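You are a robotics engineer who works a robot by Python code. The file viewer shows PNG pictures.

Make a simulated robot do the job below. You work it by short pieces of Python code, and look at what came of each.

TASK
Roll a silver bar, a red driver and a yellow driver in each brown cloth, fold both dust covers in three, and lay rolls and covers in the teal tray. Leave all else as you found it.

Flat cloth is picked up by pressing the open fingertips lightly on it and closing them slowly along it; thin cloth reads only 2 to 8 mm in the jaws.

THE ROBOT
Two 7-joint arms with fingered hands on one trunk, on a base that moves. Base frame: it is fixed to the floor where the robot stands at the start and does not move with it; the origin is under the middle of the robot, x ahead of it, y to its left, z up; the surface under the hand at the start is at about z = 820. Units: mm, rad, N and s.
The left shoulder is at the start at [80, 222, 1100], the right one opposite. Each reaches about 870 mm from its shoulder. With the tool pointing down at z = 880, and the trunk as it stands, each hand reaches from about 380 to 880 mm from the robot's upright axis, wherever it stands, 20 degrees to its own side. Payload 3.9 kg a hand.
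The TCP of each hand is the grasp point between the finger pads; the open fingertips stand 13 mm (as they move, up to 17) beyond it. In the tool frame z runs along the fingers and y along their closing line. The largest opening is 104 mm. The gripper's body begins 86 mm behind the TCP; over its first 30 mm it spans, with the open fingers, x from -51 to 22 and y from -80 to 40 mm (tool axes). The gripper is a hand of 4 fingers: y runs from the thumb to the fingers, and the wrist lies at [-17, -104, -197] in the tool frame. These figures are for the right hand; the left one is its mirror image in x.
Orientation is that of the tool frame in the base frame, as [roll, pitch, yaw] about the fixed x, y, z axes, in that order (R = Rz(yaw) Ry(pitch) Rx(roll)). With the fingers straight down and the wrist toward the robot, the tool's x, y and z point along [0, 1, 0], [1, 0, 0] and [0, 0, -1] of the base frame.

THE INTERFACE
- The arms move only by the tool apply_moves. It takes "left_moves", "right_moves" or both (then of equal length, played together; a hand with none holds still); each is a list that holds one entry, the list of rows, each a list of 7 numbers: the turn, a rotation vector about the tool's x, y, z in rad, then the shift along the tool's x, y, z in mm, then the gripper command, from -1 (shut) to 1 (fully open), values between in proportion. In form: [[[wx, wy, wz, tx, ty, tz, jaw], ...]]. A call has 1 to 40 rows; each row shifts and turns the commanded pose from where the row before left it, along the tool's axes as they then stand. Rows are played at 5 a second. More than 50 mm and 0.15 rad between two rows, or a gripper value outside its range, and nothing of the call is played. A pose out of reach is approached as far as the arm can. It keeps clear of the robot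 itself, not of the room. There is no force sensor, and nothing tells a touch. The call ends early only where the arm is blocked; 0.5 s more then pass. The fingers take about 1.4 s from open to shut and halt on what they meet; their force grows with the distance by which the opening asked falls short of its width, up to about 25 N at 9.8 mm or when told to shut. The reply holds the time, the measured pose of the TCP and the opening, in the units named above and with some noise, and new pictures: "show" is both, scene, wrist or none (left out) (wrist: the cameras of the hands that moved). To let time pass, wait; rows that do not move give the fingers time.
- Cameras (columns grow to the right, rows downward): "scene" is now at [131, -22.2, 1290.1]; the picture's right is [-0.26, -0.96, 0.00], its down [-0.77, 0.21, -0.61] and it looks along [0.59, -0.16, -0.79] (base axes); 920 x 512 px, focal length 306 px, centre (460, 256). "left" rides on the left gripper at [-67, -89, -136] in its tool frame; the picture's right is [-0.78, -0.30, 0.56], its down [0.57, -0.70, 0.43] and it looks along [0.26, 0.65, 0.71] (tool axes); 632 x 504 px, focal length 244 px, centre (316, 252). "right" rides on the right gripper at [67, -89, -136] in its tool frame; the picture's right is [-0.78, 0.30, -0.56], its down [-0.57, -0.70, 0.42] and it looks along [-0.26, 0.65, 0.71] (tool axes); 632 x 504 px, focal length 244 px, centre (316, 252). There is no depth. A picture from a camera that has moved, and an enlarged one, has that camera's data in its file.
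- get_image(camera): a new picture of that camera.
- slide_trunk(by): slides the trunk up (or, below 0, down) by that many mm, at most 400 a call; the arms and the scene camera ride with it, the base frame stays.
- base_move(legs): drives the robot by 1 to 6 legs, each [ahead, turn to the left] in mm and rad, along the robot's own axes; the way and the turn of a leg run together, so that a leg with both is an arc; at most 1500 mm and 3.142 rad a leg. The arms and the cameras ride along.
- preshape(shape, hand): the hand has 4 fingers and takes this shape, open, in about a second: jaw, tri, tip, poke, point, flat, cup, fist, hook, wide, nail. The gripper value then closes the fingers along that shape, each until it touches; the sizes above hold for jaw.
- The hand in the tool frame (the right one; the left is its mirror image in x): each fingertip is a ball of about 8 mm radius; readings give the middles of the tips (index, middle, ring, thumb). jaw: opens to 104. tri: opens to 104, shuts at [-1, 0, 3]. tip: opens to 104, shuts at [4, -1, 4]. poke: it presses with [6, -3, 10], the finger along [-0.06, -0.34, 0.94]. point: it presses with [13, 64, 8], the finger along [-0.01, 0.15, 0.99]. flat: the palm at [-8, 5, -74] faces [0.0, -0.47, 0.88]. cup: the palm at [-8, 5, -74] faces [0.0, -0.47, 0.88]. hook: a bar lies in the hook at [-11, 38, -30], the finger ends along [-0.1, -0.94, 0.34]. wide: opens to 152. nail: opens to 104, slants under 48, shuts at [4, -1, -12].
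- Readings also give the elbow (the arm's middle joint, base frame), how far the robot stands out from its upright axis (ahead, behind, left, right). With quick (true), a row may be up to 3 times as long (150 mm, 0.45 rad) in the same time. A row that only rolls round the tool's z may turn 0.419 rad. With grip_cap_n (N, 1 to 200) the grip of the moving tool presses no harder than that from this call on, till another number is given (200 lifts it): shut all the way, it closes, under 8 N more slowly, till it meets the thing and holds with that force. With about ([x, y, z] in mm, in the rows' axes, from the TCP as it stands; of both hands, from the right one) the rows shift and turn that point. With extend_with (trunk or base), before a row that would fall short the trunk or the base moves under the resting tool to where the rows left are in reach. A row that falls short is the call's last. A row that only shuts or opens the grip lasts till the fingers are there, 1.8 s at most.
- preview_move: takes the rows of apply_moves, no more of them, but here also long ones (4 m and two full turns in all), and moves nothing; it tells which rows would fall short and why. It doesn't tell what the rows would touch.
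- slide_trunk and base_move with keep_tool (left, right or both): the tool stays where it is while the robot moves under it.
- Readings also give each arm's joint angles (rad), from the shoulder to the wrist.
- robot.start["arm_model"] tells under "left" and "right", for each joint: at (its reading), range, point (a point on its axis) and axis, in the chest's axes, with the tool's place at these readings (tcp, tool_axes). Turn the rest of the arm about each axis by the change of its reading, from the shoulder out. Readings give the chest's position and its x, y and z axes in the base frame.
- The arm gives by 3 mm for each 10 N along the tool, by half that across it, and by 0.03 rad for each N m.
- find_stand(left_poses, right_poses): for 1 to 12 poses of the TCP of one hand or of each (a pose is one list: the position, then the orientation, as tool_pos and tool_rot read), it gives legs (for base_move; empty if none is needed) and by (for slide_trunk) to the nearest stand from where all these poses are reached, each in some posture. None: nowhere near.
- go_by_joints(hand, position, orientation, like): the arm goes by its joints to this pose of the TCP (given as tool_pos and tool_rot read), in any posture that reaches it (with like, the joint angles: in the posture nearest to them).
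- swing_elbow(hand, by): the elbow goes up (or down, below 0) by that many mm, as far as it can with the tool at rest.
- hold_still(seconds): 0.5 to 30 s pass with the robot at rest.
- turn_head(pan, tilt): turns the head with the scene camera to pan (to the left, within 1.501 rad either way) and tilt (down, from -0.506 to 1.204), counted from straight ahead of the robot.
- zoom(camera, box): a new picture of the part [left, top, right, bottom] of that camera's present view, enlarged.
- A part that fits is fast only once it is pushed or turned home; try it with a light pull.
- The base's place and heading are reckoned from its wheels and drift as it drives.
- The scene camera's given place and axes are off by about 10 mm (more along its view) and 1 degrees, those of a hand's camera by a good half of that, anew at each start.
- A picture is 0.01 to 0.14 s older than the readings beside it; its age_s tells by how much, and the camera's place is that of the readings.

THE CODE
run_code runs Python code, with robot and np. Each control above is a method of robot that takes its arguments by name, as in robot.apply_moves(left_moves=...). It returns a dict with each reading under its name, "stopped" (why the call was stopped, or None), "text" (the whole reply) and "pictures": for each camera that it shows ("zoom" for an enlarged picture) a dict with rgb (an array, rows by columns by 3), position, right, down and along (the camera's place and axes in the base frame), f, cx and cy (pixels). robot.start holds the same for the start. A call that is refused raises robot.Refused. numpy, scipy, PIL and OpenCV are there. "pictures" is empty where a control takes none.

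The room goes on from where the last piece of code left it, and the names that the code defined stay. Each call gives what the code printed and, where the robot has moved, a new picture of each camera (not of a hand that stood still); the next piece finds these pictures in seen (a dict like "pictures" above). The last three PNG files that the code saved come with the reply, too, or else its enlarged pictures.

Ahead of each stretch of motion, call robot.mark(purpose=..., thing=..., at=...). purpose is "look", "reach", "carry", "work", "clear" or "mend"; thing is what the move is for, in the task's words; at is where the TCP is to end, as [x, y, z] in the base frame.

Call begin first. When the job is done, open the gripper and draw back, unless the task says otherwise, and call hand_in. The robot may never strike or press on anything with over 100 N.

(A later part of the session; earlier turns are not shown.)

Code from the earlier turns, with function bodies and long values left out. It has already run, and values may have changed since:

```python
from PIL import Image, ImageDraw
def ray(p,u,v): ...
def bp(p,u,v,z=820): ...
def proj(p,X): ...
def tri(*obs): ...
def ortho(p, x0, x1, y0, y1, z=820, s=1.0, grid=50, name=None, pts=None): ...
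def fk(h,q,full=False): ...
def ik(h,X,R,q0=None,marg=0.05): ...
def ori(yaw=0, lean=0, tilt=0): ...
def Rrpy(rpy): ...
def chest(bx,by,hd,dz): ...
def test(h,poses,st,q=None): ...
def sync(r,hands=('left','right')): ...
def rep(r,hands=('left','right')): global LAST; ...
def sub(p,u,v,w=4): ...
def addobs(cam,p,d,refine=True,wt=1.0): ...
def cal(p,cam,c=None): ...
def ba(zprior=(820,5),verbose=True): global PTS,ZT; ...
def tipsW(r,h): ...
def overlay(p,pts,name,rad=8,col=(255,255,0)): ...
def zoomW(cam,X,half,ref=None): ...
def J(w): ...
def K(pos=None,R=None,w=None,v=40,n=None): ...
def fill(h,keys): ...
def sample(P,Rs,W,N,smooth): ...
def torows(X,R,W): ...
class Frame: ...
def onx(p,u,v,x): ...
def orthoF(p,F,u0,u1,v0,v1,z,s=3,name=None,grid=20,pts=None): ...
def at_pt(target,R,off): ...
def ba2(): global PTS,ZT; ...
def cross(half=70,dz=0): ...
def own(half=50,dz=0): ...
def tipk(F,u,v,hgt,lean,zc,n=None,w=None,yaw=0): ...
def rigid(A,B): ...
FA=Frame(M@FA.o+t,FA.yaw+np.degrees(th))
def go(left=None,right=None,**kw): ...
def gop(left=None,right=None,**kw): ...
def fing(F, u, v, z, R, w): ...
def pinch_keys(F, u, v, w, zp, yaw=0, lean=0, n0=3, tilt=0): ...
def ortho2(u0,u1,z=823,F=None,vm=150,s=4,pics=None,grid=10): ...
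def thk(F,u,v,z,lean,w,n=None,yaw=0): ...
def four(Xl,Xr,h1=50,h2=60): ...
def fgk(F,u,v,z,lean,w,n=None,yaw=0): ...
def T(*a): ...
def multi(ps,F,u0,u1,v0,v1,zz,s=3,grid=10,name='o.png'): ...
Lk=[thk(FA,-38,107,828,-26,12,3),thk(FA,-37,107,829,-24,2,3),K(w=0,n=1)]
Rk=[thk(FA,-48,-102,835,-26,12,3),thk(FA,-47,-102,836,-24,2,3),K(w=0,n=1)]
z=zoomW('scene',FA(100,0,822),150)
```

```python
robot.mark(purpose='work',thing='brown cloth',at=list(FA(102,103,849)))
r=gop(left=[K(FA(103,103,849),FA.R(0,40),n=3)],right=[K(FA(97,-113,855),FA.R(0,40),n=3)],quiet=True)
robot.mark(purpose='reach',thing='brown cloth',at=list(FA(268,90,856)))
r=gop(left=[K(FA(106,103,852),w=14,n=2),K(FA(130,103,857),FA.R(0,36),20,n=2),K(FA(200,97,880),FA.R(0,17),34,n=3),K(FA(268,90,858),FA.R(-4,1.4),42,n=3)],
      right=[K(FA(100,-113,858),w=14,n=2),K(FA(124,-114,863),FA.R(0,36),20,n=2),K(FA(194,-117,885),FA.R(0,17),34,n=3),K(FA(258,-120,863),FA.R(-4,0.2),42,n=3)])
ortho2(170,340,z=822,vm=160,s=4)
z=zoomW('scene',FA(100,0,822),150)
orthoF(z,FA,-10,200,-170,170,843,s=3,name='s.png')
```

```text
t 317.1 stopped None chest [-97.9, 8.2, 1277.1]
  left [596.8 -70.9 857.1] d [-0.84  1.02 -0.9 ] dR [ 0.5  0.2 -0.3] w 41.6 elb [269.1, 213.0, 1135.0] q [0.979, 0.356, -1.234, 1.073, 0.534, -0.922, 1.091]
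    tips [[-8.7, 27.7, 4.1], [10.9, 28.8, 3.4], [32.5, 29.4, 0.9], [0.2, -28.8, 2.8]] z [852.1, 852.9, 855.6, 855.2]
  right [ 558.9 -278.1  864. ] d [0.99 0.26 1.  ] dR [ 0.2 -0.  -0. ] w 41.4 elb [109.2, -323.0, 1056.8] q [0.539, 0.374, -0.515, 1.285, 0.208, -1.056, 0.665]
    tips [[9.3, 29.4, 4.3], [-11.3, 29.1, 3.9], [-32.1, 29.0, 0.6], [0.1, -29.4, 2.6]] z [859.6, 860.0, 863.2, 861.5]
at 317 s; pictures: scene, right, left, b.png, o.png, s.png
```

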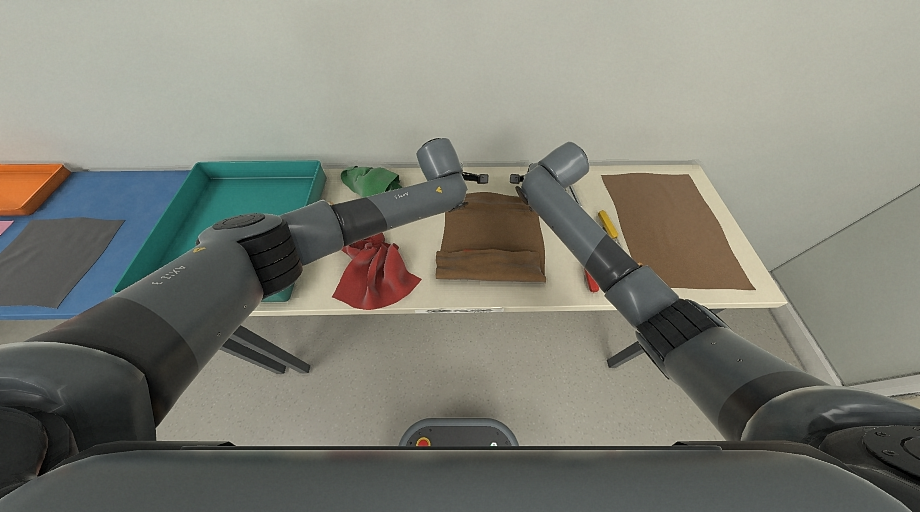

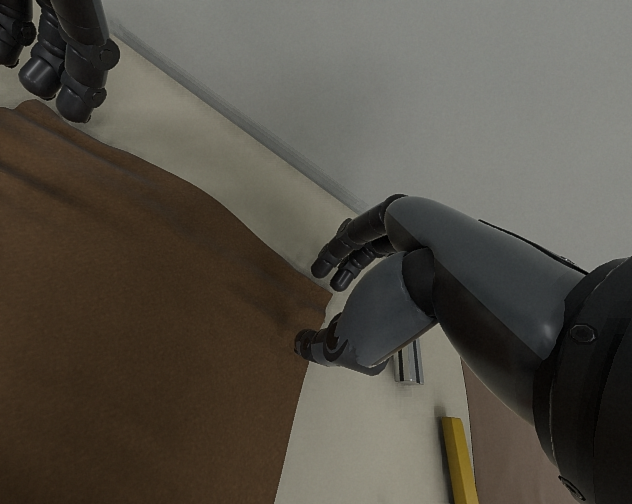

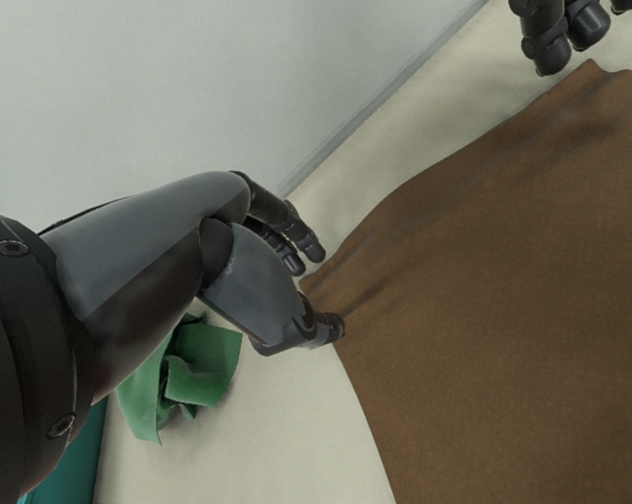

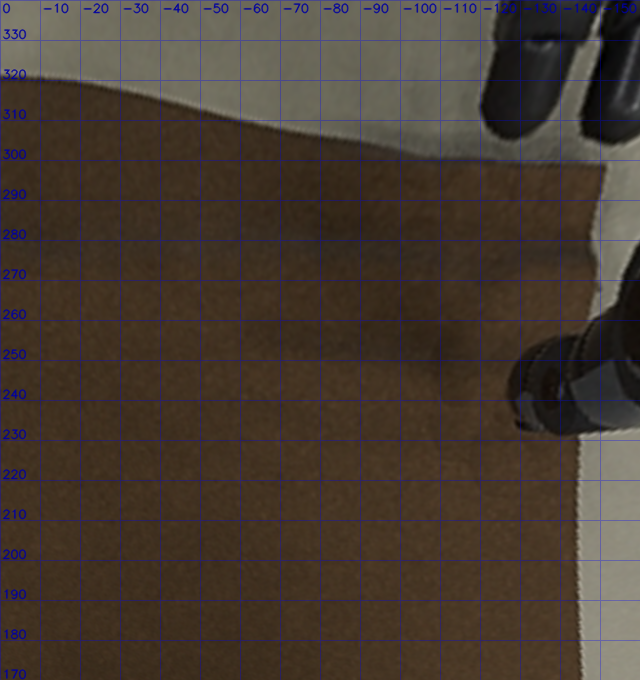

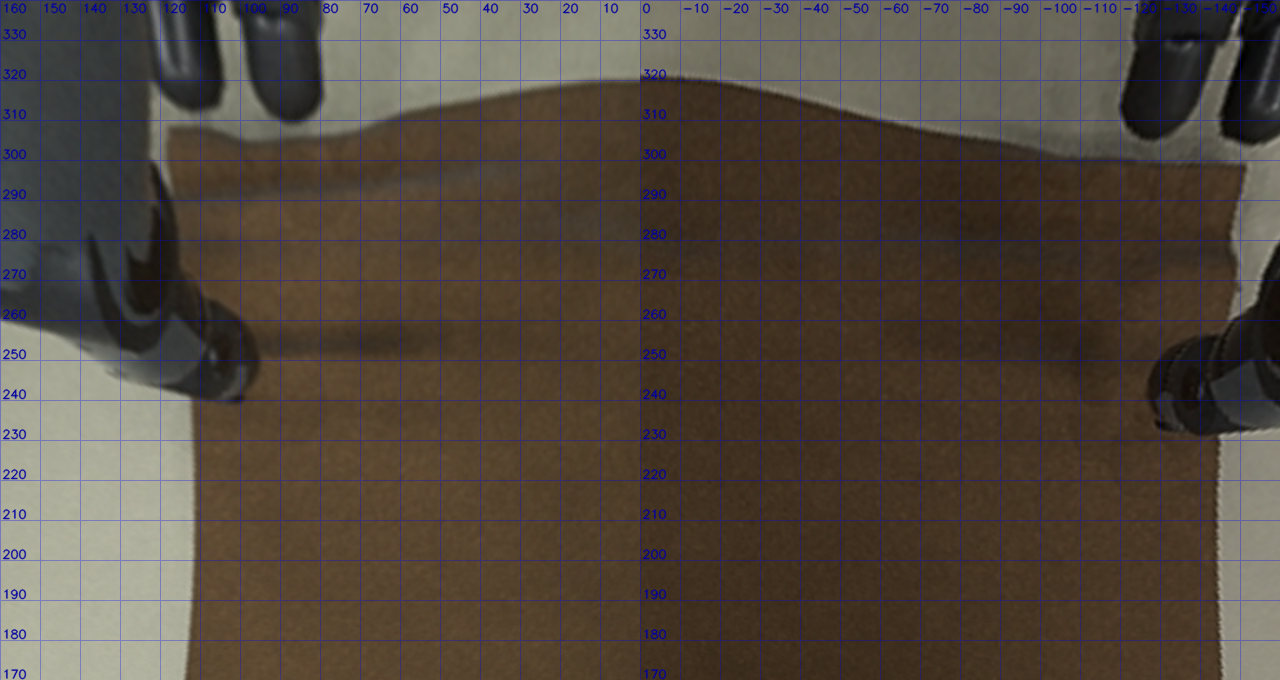

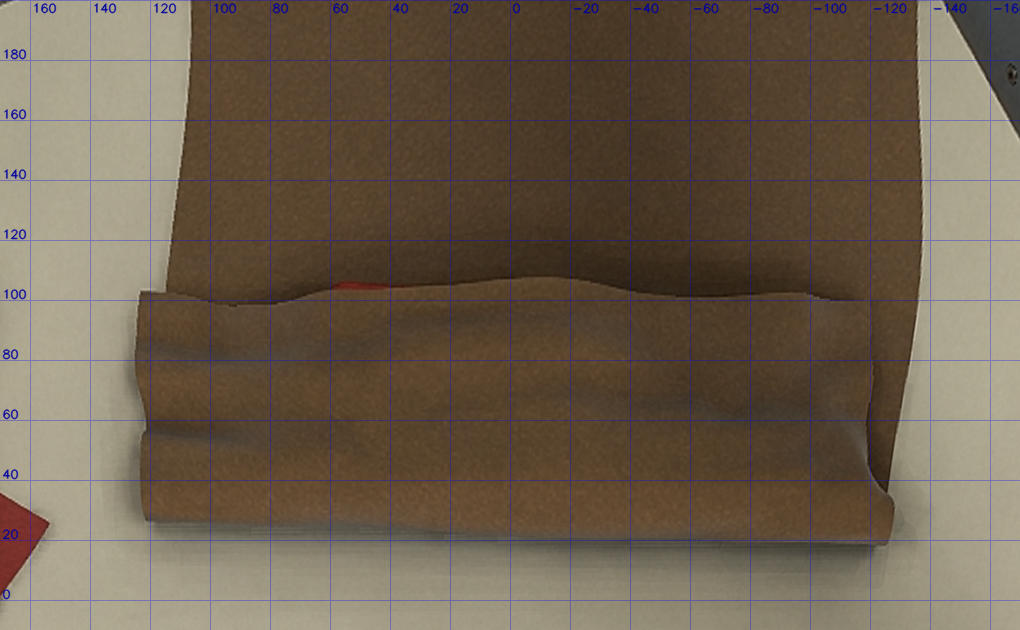

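```python
robot.mark(purpose='reach',thing='brown cloth',at=list(FA(247,90,828)))
L=pinch_keys(FA,237,92,43,828,-4,1.4);Rk=pinch_keys(FA,232,-119,43,833,-4,0.2)
r=gop(left=L,right=Rk,smooth=False,grip_cap_n=15)
robot.mark(purpose='work',thing='brown cloth',at=list(FA(238,92,860)))
r=go(left=[K(FA(238,92,860),n=3)],right=[K(FA(233,-119,865),n=3)])
four(FA(238,92,850),FA(233,-119,855),50,80)
```

```text
t 320.7 stopped None chest [-99.4, 8.2, 1276.9]
  left [576.7 -67.9 832.5] d [ 0.17 -0.37  4.5 ] dR [ 0.1 -0.2 -0.3] w 0.0 elb [257.9, 222.0, 1118.6] q [0.911, 0.365, -1.241, 1.114, 0.45, -0.906, 1.145]
    tips [[-7.0, 4.6, 5.0], [11.1, 2.4, 5.3], [29.4, 0.9, 1.0], [-0.3, -10.8, 4.0]] z [827.4, 827.2, 831.6, 828.7]
  right [ 541.4 -275.3  836.6] d [-0.2   0.38  3.6 ] dR [ 0.1 -0.1 -0. ] w 6.4 elb [93.1, -324.1, 1047.1] q [0.482, 0.379, -0.545, 1.295, 0.175, -1.005, 0.703]
    tips [[8.0, 10.8, 2.4], [-11.2, 8.8, 3.4], [-29.9, 5.9, 1.3], [0.8, -2.9, -0.4]] z [834.2, 833.2, 835.2, 837.0]
t 321.9 stopped None chest [-97.6, 8.0, 1276.8]
  left [567.5 -64.9 859. ] d [-0.73  0.77 -1.  ] dR [ 0.2  0.1 -0.1] w 0.0 elb [262.0, 242.1, 1126.7] q [0.916, 0.442, -1.23, 1.264, 0.468, -0.991, 1.164]
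    tips [[-7.0, 4.6, 3.8], [11.1, 2.4, 5.3], [29.4, 0.9, 1.0], [0.4, -8.8, 3.7]] z [855.1, 853.7, 858.1, 855.5]
  right [ 533.4 -273.1  866.8] d [0.1  0.72 1.8 ] dR [ 0.2 -0.  -0. ] w 4.1 elb [86.1, -332.0, 1046.9] q [0.459, 0.405, -0.52, 1.426, 0.183, -1.107, 0.695]
    tips [[7.6, 10.1, 4.2], [-11.2, 8.5, 2.9], [-30.5, 3.5, 0.4], [1.0, -3.3, 1.5]] z [862.6, 863.8, 866.3, 865.3]
at 323 s; pictures: scene, right, left, x.png
```

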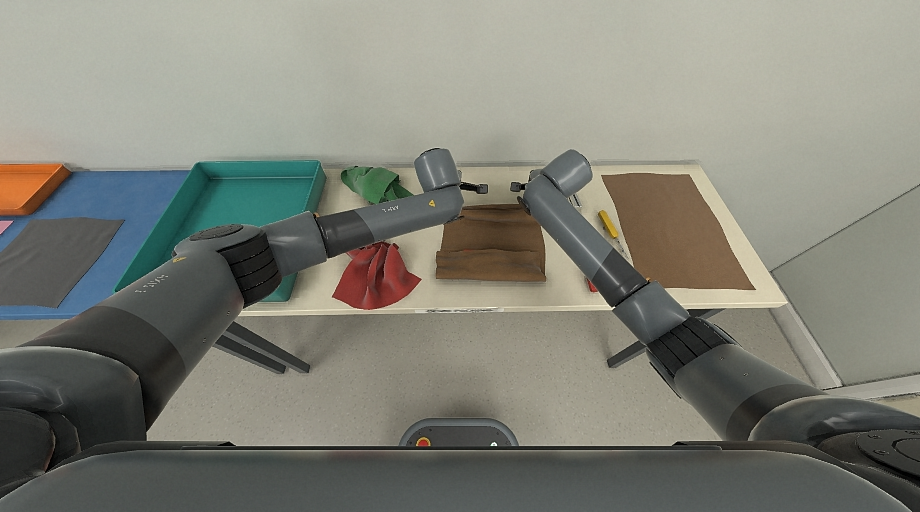

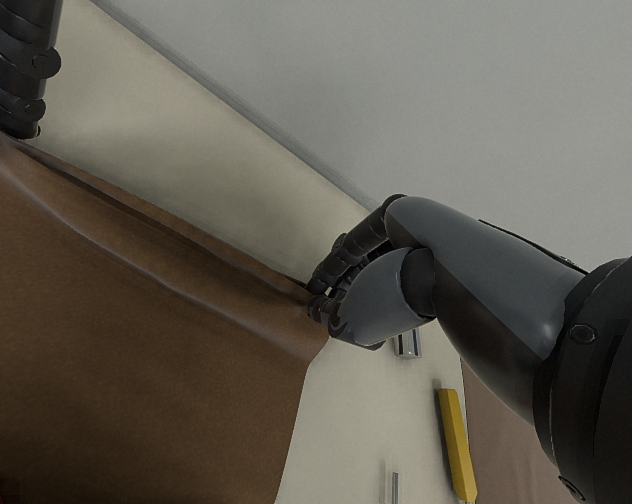

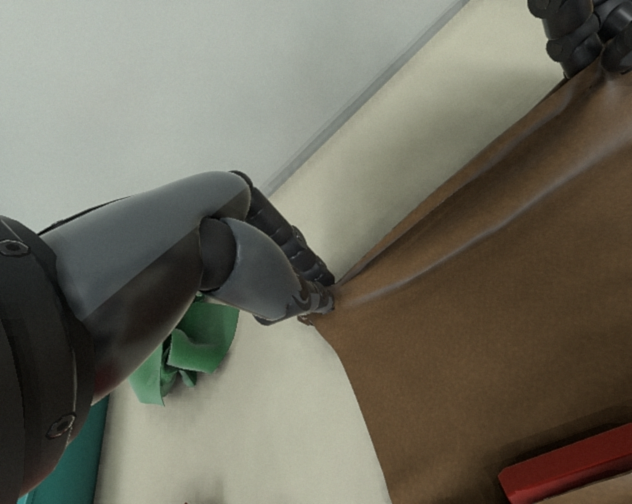

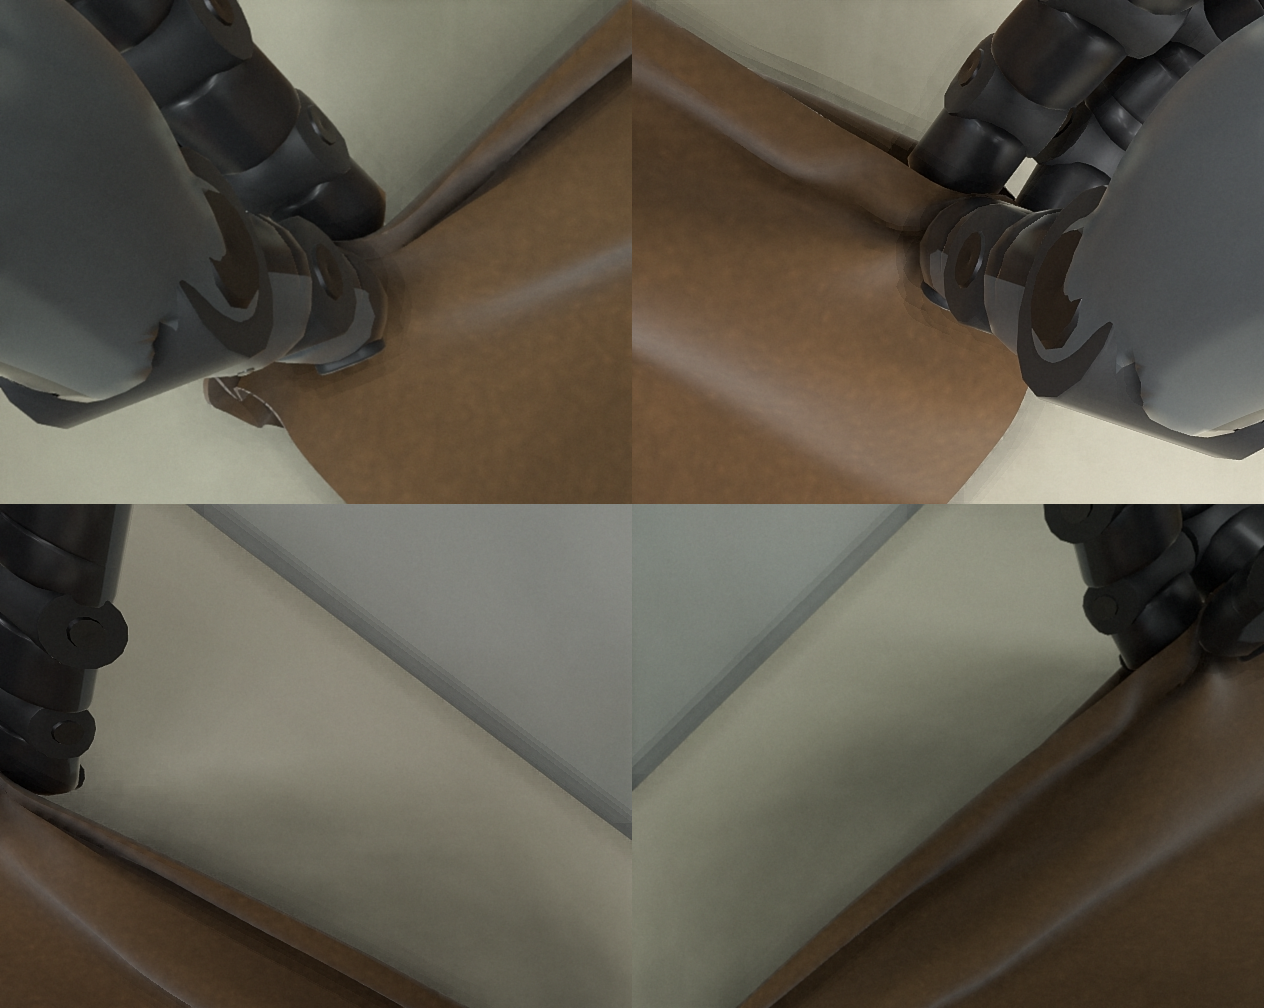

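```python
robot.mark(purpose='work',thing='brown cloth',at=list(FA(-14,100,856)))
r=gop(left=[K(FA(200,94,905),FA.R(-3,-4),n=2),K(FA(130,97,938),FA.R(-2,-12),n=3),K(FA(55,99,915),FA.R(-2,-20),n=3),K(FA(15,100,872),FA.R(-2,-25),n=3),K(FA(-12,100,856),FA.R(-2,-28),n=4)],
      right=[K(FA(195,-117,910),FA.R(-3,-4),n=2),K(FA(124,-114,943),FA.R(-2,-12),n=3),K(FA(48,-112,920),FA.R(-2,-20),n=3),K(FA(8,-111,877),FA.R(-2,-25),n=3),K(FA(-19,-111,860),FA.R(-2,-28),n=4)])
z=zoomW('scene',FA(50,0,822),150)
orthoF(z,FA,-60,160,-170,170,835,s=3,name='s.png')
```

```text
t 326.2 stopped None chest [-98.0, 8.3, 1277.2]
  left [320.1 -21.4 855.3] d [-1.81  0.83 -0.7 ] dR [ 0.  -0.1 -0.2] w 0.0 elb [142.9, 361.0, 1064.0] q [0.408, 0.721, -1.557, 1.948, -0.752, -1.374, 1.85]
    tips [[-7.0, 4.6, 3.8], [11.1, 2.4, 5.3], [29.4, 0.9, 1.0], [0.4, -8.8, 3.7]] z [854.1, 851.8, 854.9, 847.9]
  right [ 285.2 -229.   860.6] d [0.2 1.1 0.6] dR [ 0.1  0.3 -0.2] w 4.1 elb [-227.0, -289.9, 1045.1] q [-0.609, 0.412, -0.515, 2.049, -1.038, -0.508, 1.278]
    tips [[7.6, 10.1, 4.2], [-11.2, 8.5, 2.9], [-30.5, 3.5, 0.4], [0.3, -3.6, 1.0]] z [861.6, 862.0, 861.8, 858.0]
at 328 s; pictures: scene, right, left, s.png
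```

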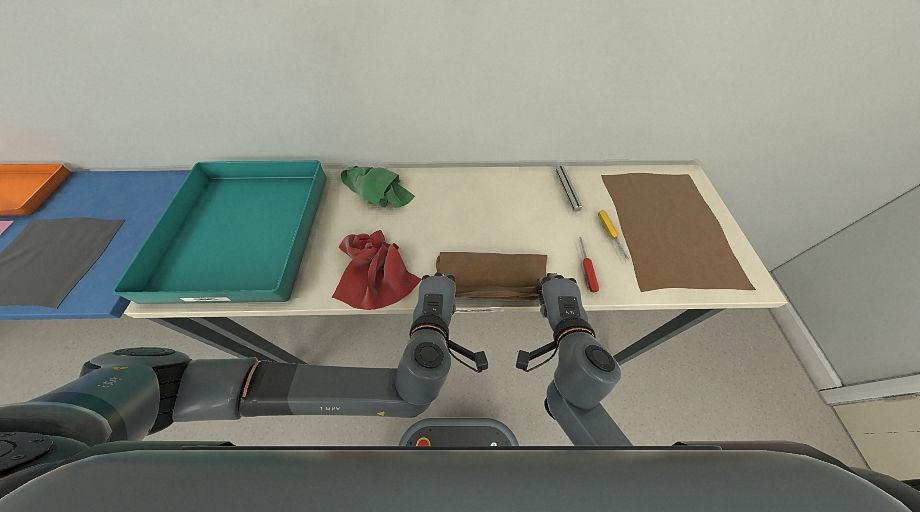

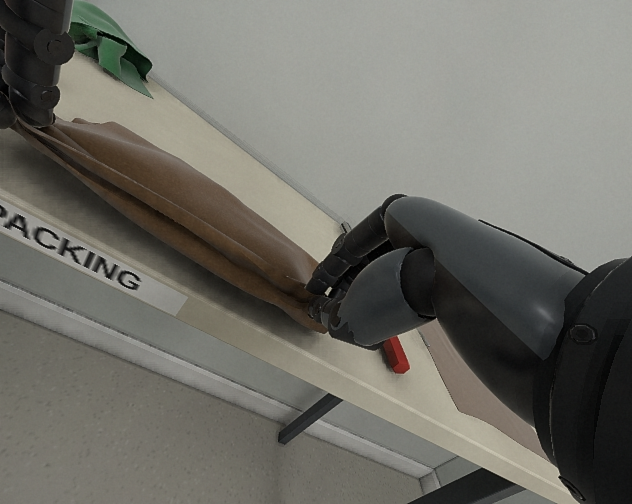

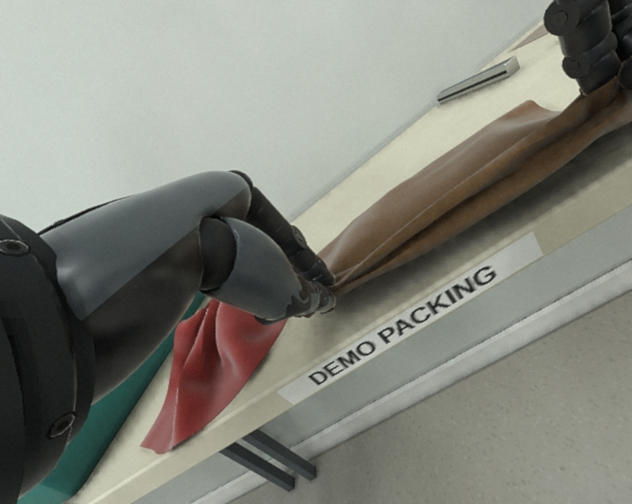

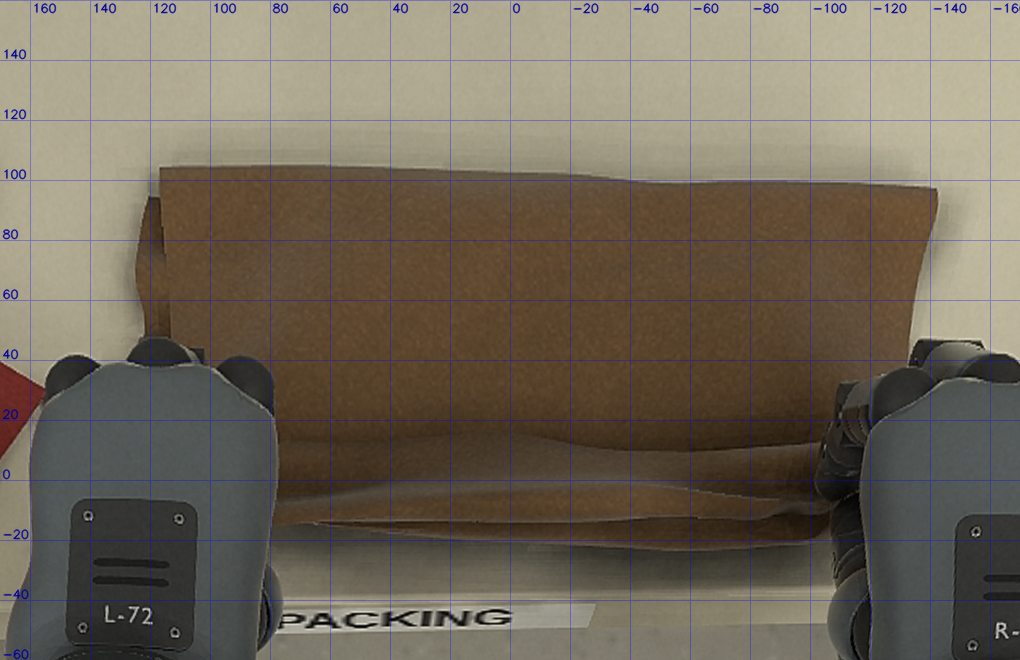

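```python
robot.mark(purpose='work',thing='brown cloth',at=list(FA(-20,100,840)))
r=gop(left=[K(FA(-19,100,848),FA.R(-2,-30),n=2),K(FA(-19,100,839),FA.R(-2,-30),n=2)],
      right=[K(FA(-26,-111,852),FA.R(-2,-30),n=2),K(FA(-26,-111,843),FA.R(-2,-30),n=2)],quiet=True)
robot.mark(purpose='reach',thing='roll',at=list(FA(60,102,885)))
r=gop(left=[K(FA(-20,100,844),w=18,n=2),K(FA(-42,101,868),FA.R(-2,-26),34,n=2),K(FA(10,102,895),FA.R(-2,-12),60,n=3),K(FA(58,102,885),FA.R(-2,0),86,n=3)],
      right=[K(FA(-27,-111,848),w=18,n=2),K(FA(-49,-111,872),FA.R(-2,-26),34,n=2),K(FA(4,-112,899),FA.R(-2,-12),60,n=3),K(FA(52,-112,889),FA.R(-2,0),86,n=3)])
ortho2(-80,130,z=832,vm=160,s=4)
```

```text
t 333.0 stopped None chest [-97.8, 8.1, 1276.9]
  left [390.7 -29.2 883.4] d [-0.78  1.   -1.6 ] dR [ 0.2  0.1 -0. ] w 86.7 elb [199.1, 340.9, 1093.0] q [0.6, 0.702, -1.244, 2.011, 0.136, -1.361, 1.421]
    tips [[-10.9, 51.8, 4.1], [11.6, 51.3, 3.1], [34.1, 50.4, 1.1], [0.2, -51.5, 2.8]] z [879.2, 880.3, 882.3, 880.7]
  right [ 355.7 -240.5  890.1] d [0.57 0.68 1.1 ] dR [-0.  -0.2  0.1] w 87.4 elb [-72.0, -353.0, 1017.1] q [-0.059, 0.518, -0.527, 2.131, -0.009, -1.288, 0.737]
    tips [[10.1, 50.0, 3.8], [-11.1, 50.0, 4.5], [-33.4, 50.2, 1.4], [-0.6, -51.6, 3.6]] z [886.5, 885.8, 888.9, 886.3]
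at 333 s; pictures: scene, right, left, a.png, b.png, o.png
```

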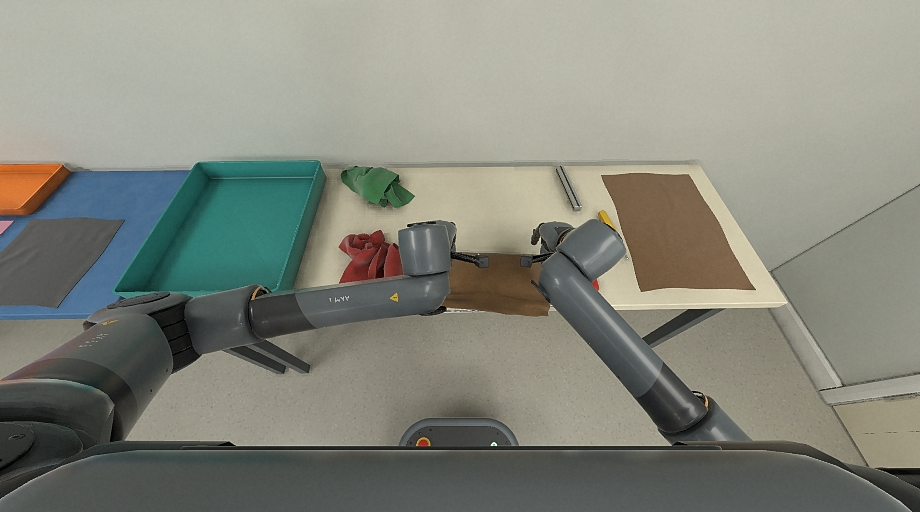

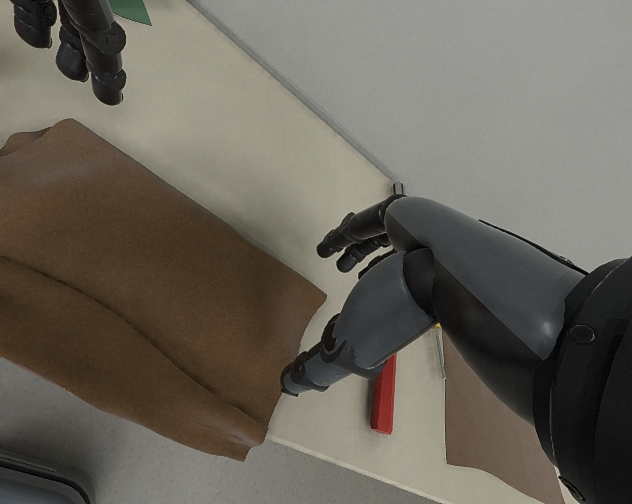

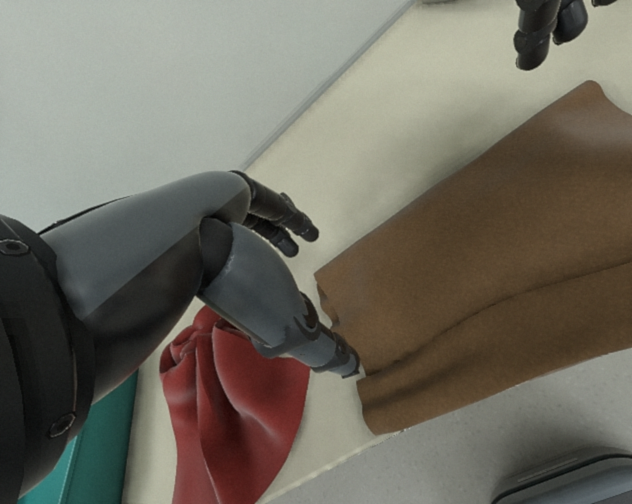

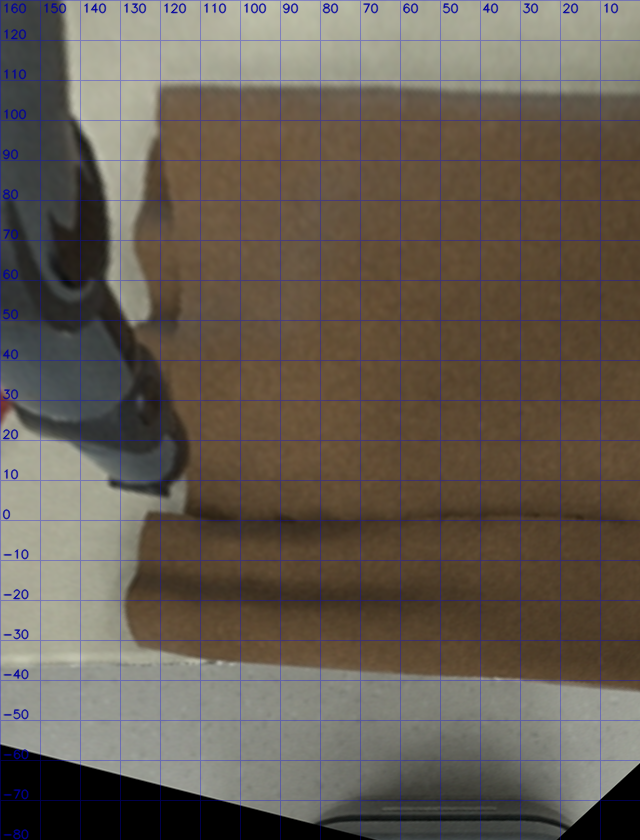

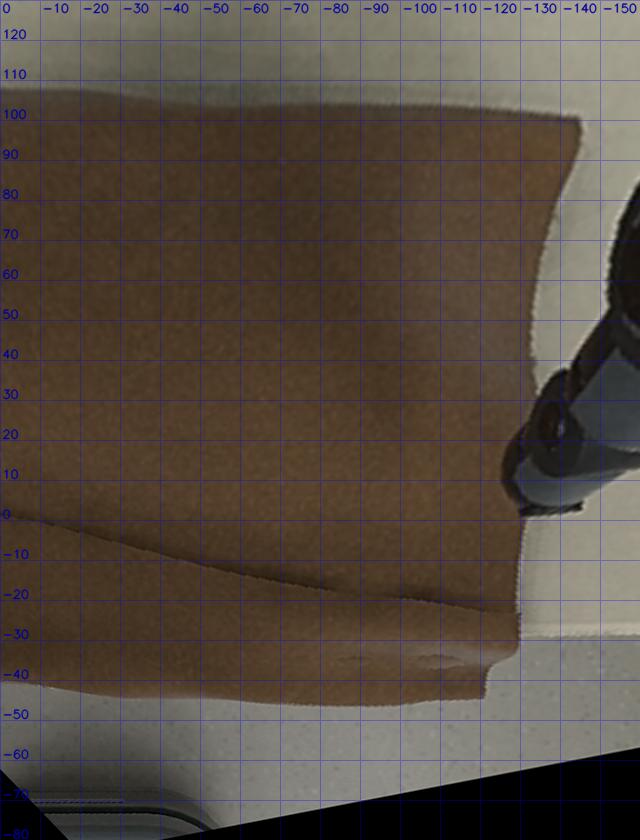

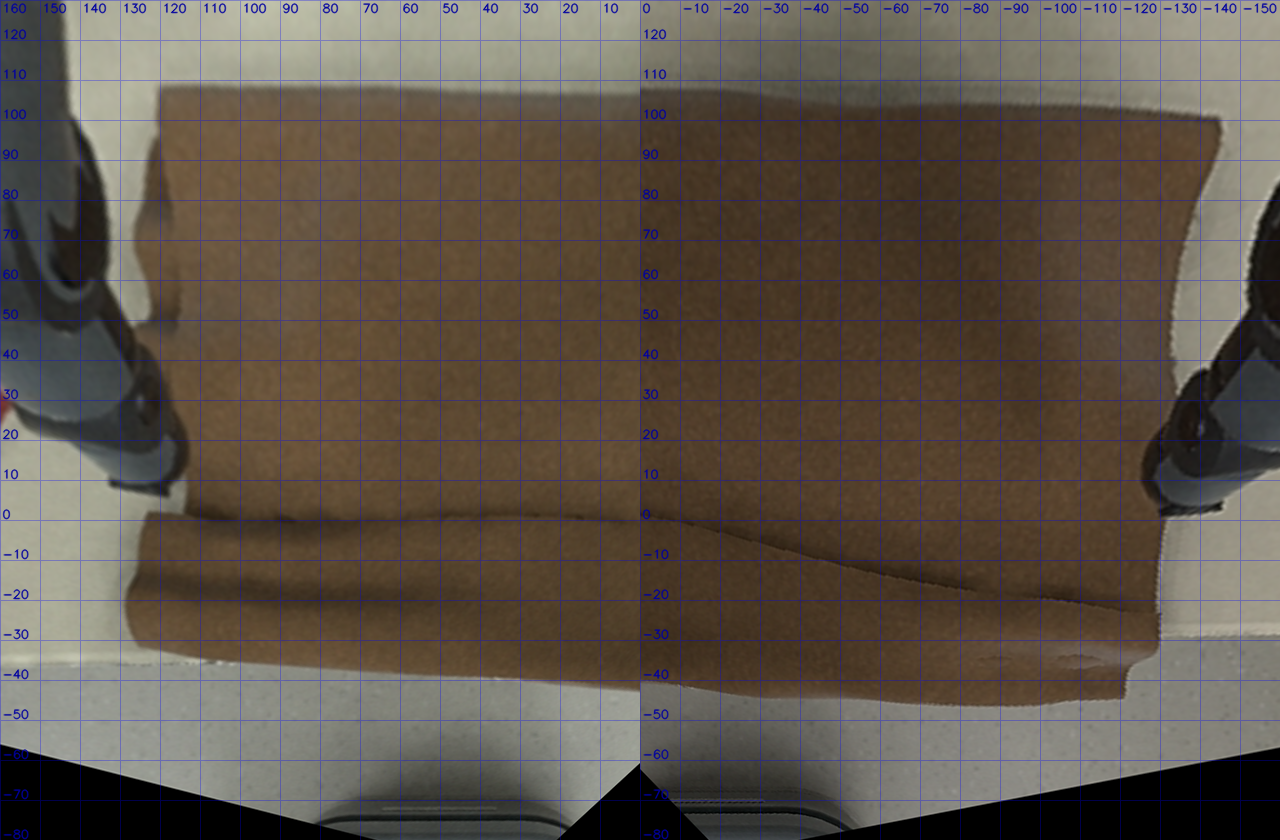

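```python
robot.mark(purpose='reach',thing='roll',at=list(FA(64,95,831)))
r=gop(left=[K(FA(65,95,850),FA.R(-2,0.5),86,n=2),K(FA(65,95,831.5),n=2),K(FA(64,95,831),w=40,n=5),K(FA(63,95,831),w=4,n=5),K(w=0,n=1)],
      right=[K(FA(60,-110,855),FA.R(-2,0),86,n=2),K(FA(60,-110,835),n=2),K(FA(59,-110,834.5),w=40,n=5),K(FA(58,-110,834.5),w=4,n=5),K(w=0,n=1)],smooth=False,grip_cap_n=25)
four(FA(63,95,835),FA(58,-110,838),55,80)
```

```text
t 340.0 stopped None chest [-98.1, 8.2, 1277.4]
  left [395.  -37.2 830.3] d [-0.43  0.64 -0.7 ] dR [ 0.1 -0.  -0. ] w 9.9 elb [193.1, 325.9, 1079.0] q [0.581, 0.635, -1.304, 1.843, 0.077, -1.248, 1.459]
    tips [[-8.0, 11.8, 3.1], [10.9, 12.3, 3.1], [29.9, 8.9, -0.2], [-1.1, -3.6, -0.1]] z [827.1, 827.1, 830.5, 830.4]
  right [ 362.3 -239.2  836.3] d [0.94 0.85 1.8 ] dR [-0.  -0.2  0.1] w 10.1 elb [-73.0, -346.1, 1015.1] q [-0.066, 0.499, -0.572, 1.972, -0.061, -1.136, 0.775]
    tips [[8.3, 12.2, 3.2], [-11.1, 11.6, 3.6], [-29.5, 9.0, 2.1], [0.6, -4.1, 0.4]] z [833.1, 832.7, 834.2, 835.9]
at 341 s; pictures: scene, right, left, x.png
```

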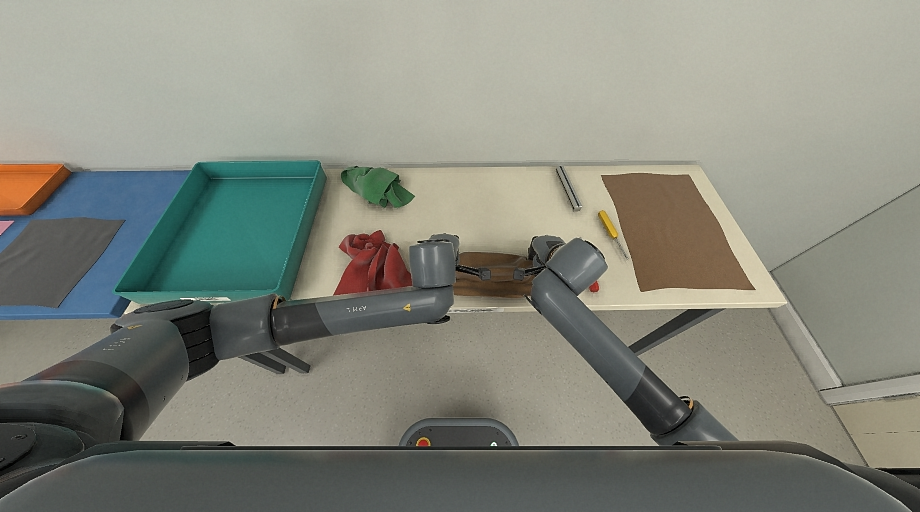

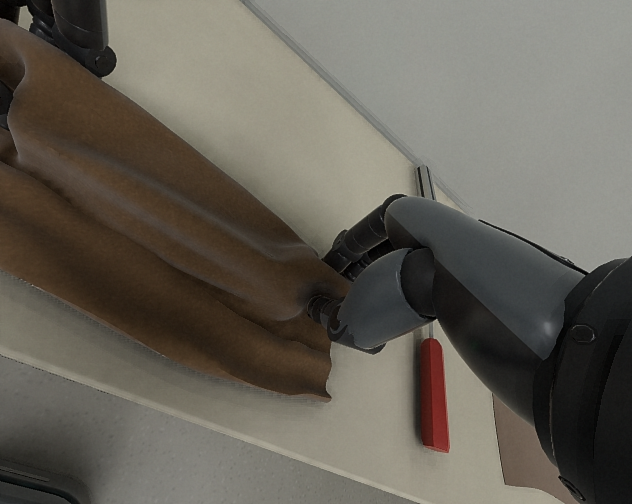

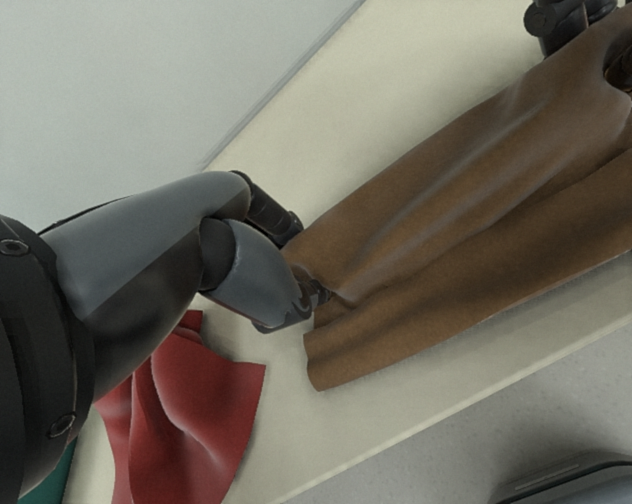

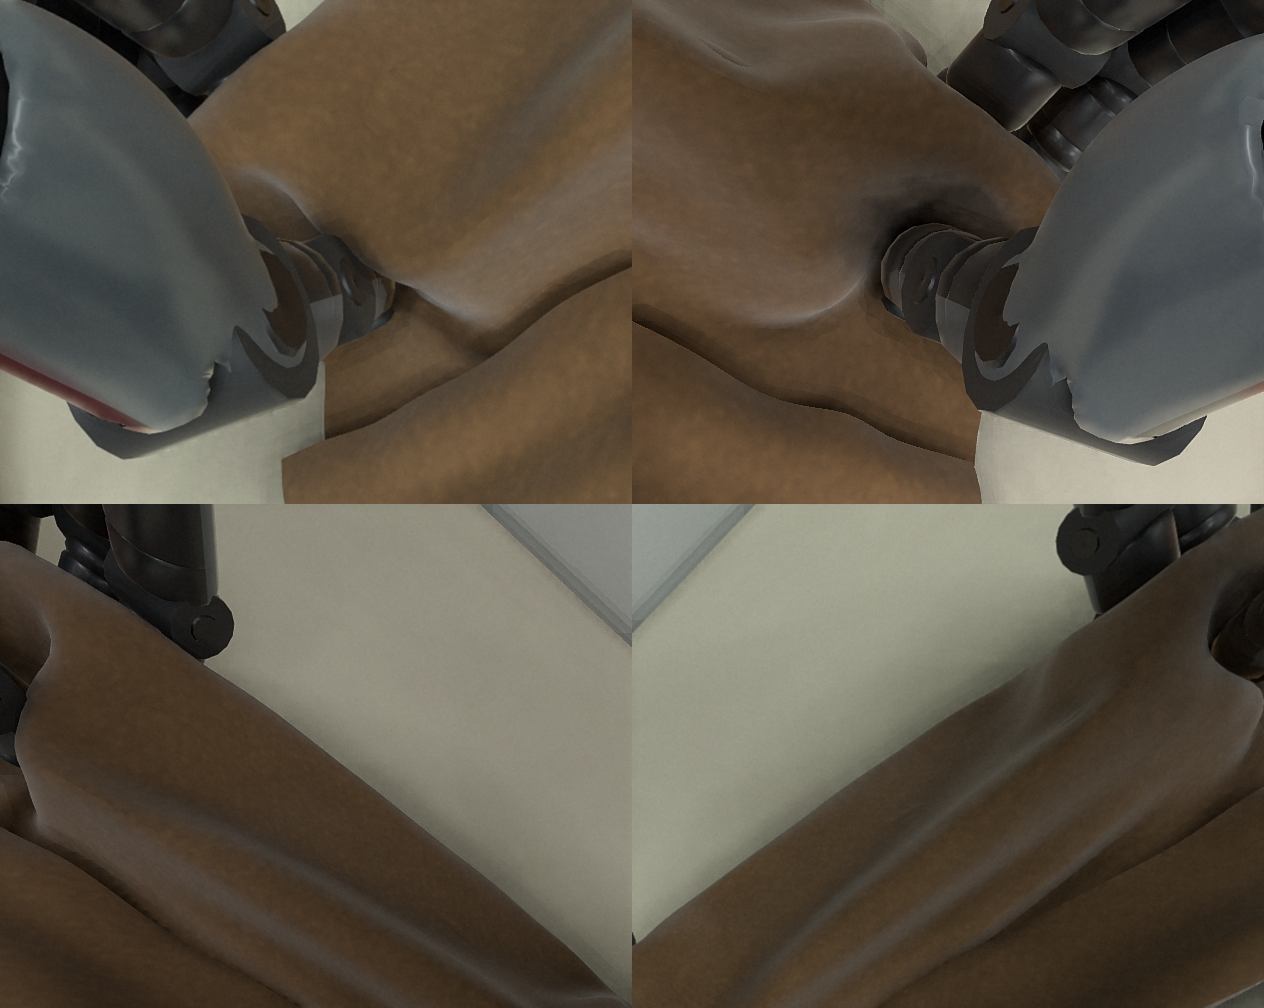

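```python
robot.mark(purpose='work',thing='roll',at=list(FA(100,95,866)))
r=gop(left=[K(FA(75,95,843),n=3),K(FA(105,95,866),n=4)],right=[K(FA(70,-110,846),n=3),K(FA(100,-110,869),n=4)])
z=zoomW('scene',FA(100,0,840),150);Image.fromarray(z['rgb']).save('s.png')
```

```text
t 343.0 stopped None chest [-97.5, 8.0, 1277.2]
  left [436.3 -42.9 864.6] d [-0.71  0.91 -1.4 ] dR [ 0.1  0.1 -0. ] w 8.3 elb [216.0, 317.0, 1096.1] q [0.672, 0.634, -1.243, 1.817, 0.201, -1.258, 1.389]
    tips [[-8.0, 11.8, 3.1], [11.3, 10.7, 3.3], [29.3, 6.7, 0.3], [-1.1, -3.6, -0.1]] z [861.4, 861.2, 864.3, 864.7]
  right [ 404.3 -245.3  870.4] d [1.37 0.72 1.4 ] dR [-0.  -0.2  0.1] w 9.0 elb [-29.8, -347.9, 1017.0] q [0.072, 0.482, -0.532, 1.936, 0.033, -1.223, 0.731]
    tips [[8.3, 12.2, 3.2], [-11.1, 11.6, 3.6], [-29.8, 7.4, -0.2], [0.6, -4.1, 0.4]] z [867.2, 866.8, 870.6, 870.0]
at 344 s; pictures: scene, right, left, s.png
```

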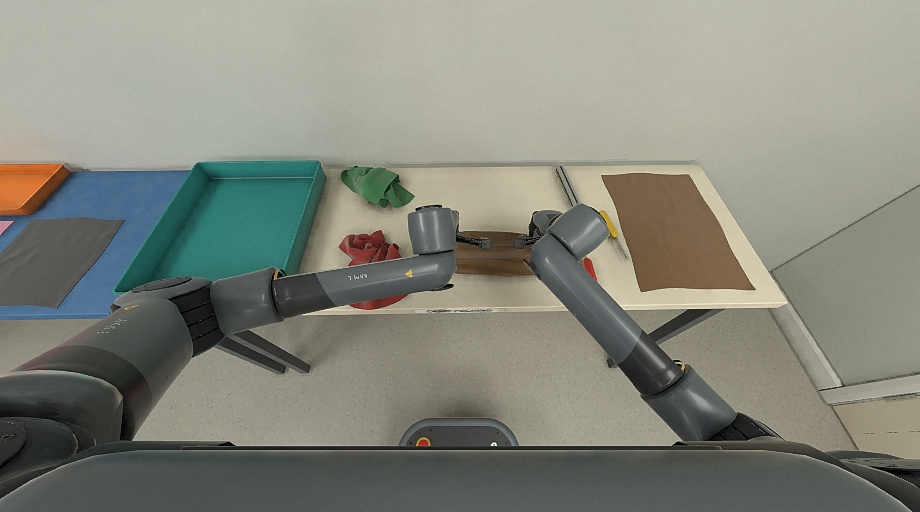

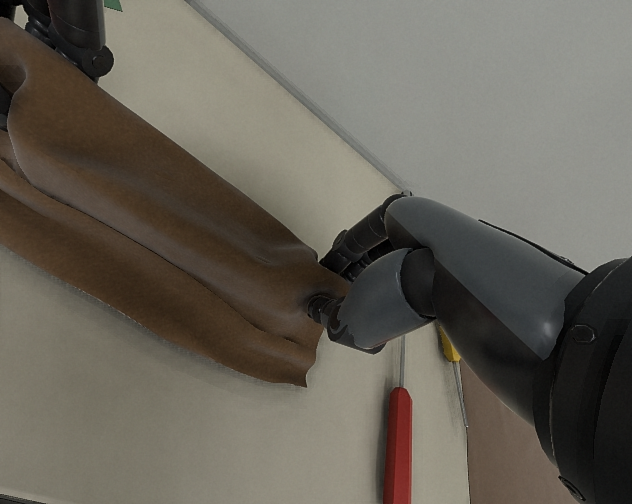

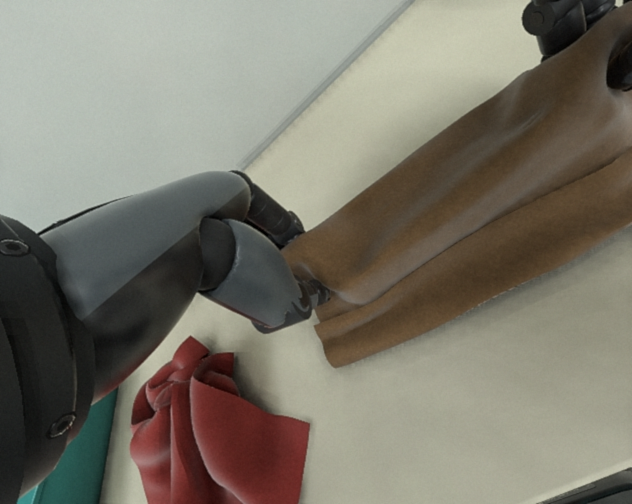

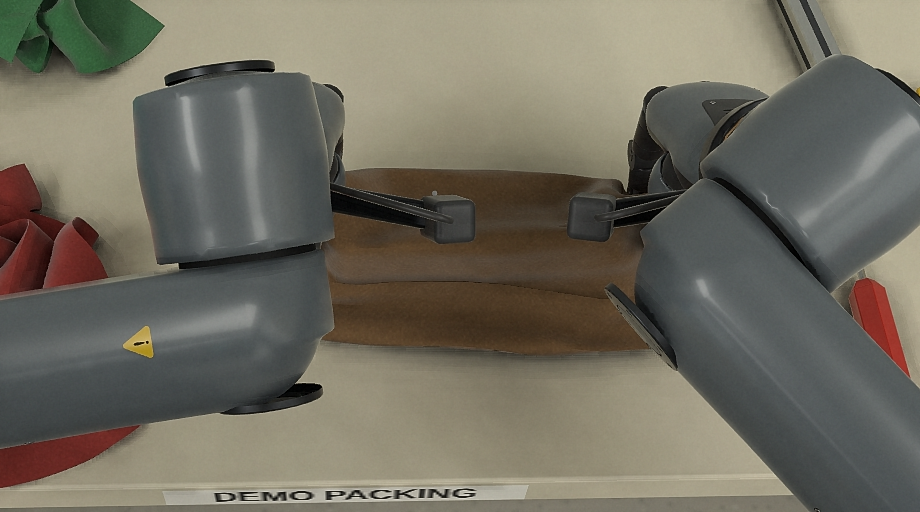

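```python
robot.mark(purpose='work',thing='roll',at=list(FA(285,95,945)))
r=gop(left=[K(FA(200,95,905),FA.R(-2,-4),n=4),K(FA(285,95,950),FA.R(-2,-6),n=4)],right=[K(FA(195,-110,908),FA.R(-2,-4),n=4),K(FA(280,-110,953),FA.R(-2,-6),n=4)])
z=zoomW('scene',FA(270,0,900),150);Image.fromarray(z['rgb']).save('s.png')
```

```text
t 346.9 stopped None chest [-97.8, 8.0, 1277.3]
  left [614.7 -69.3 948.8] d [-0.48  0.08 -1.2 ] dR [0.3 0.2 0.1] w 8.3 elb [276.3, 240.0, 1151.1] q [0.991, 0.461, -1.126, 1.297, 0.421, -1.059, 1.152]
    tips [[-7.9, 12.6, 2.8], [11.3, 10.7, 3.3], [29.3, 6.7, 0.3], [-1.1, -3.6, -0.1]] z [947.2, 946.6, 949.3, 948.5]
  right [ 581.7 -271.4  954.7] d [0.59 0.19 1.7 ] dR [ 0.   0.1 -0.3] w 9.0 elb [121.0, -329.1, 1069.9] q [0.592, 0.396, -0.463, 1.431, 0.194, -1.152, 0.635]
    tips [[8.3, 12.2, 3.2], [-11.1, 11.6, 3.6], [-29.8, 7.4, -0.2], [0.6, -4.1, 0.4]] z [952.8, 952.3, 955.7, 953.9]
at 348 s; pictures: scene, right, left, s.png
```

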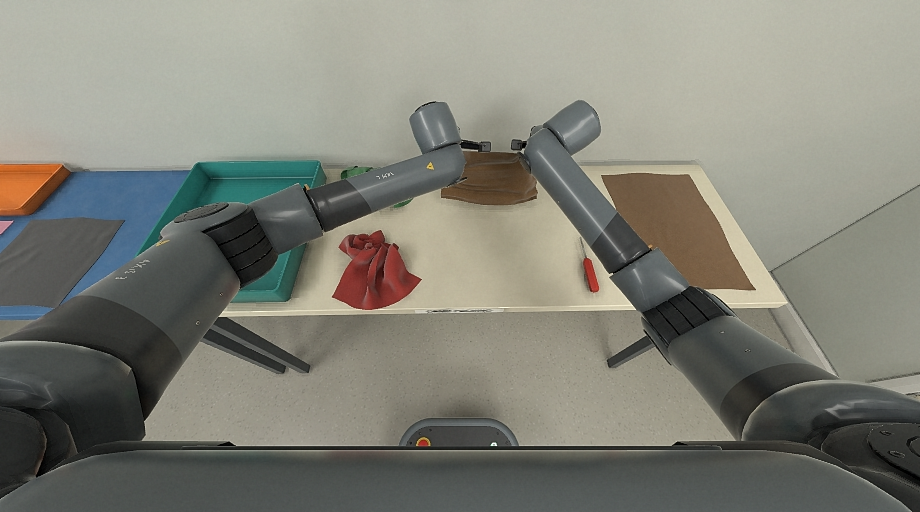

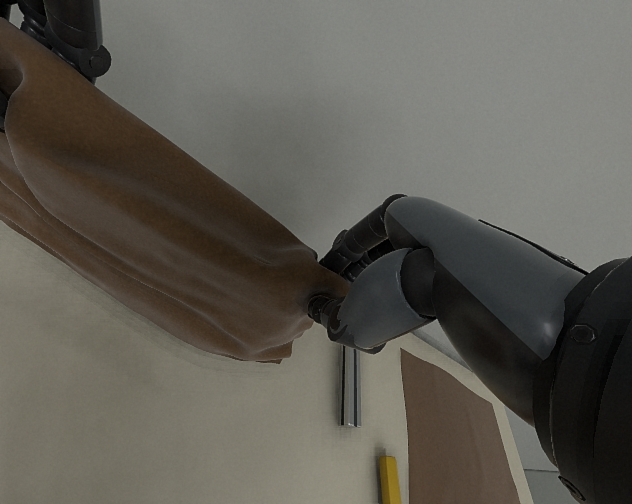

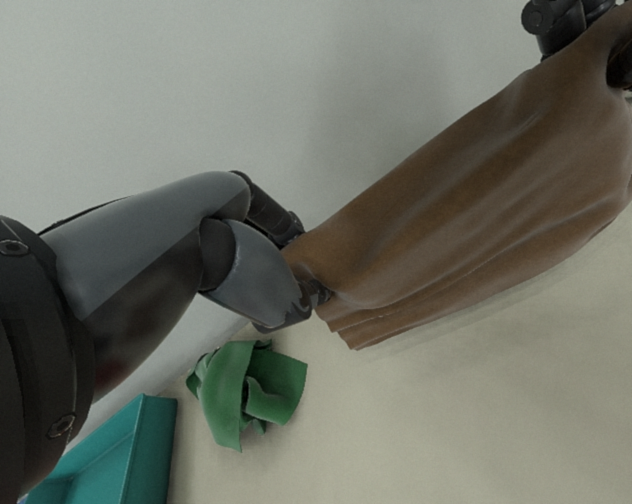

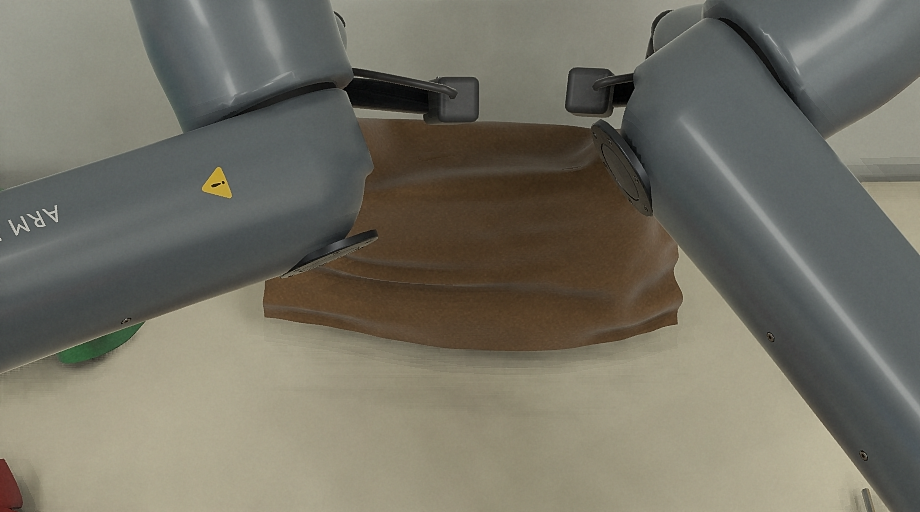

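```python
pl=cal(seen['left'],'left');pr=cal(seen['right'],'right')
print(T((z,265,316),(pl,352,350)),T((z,677,324),(pr,279,362)))
for u in(250,260,270): 
    p=bp(z,510,351,850);print(FA.inv(p),FA.inv(bp(z,510,351,830)));break
```

```text
[271.3 120.4 854. ] [ 273.5 -139.9  842. ]
[243.27 -32.13 850.  ] [261.25 -35.4  830.  ]
at 348 s; pictures: none, as the robot has not moved
```

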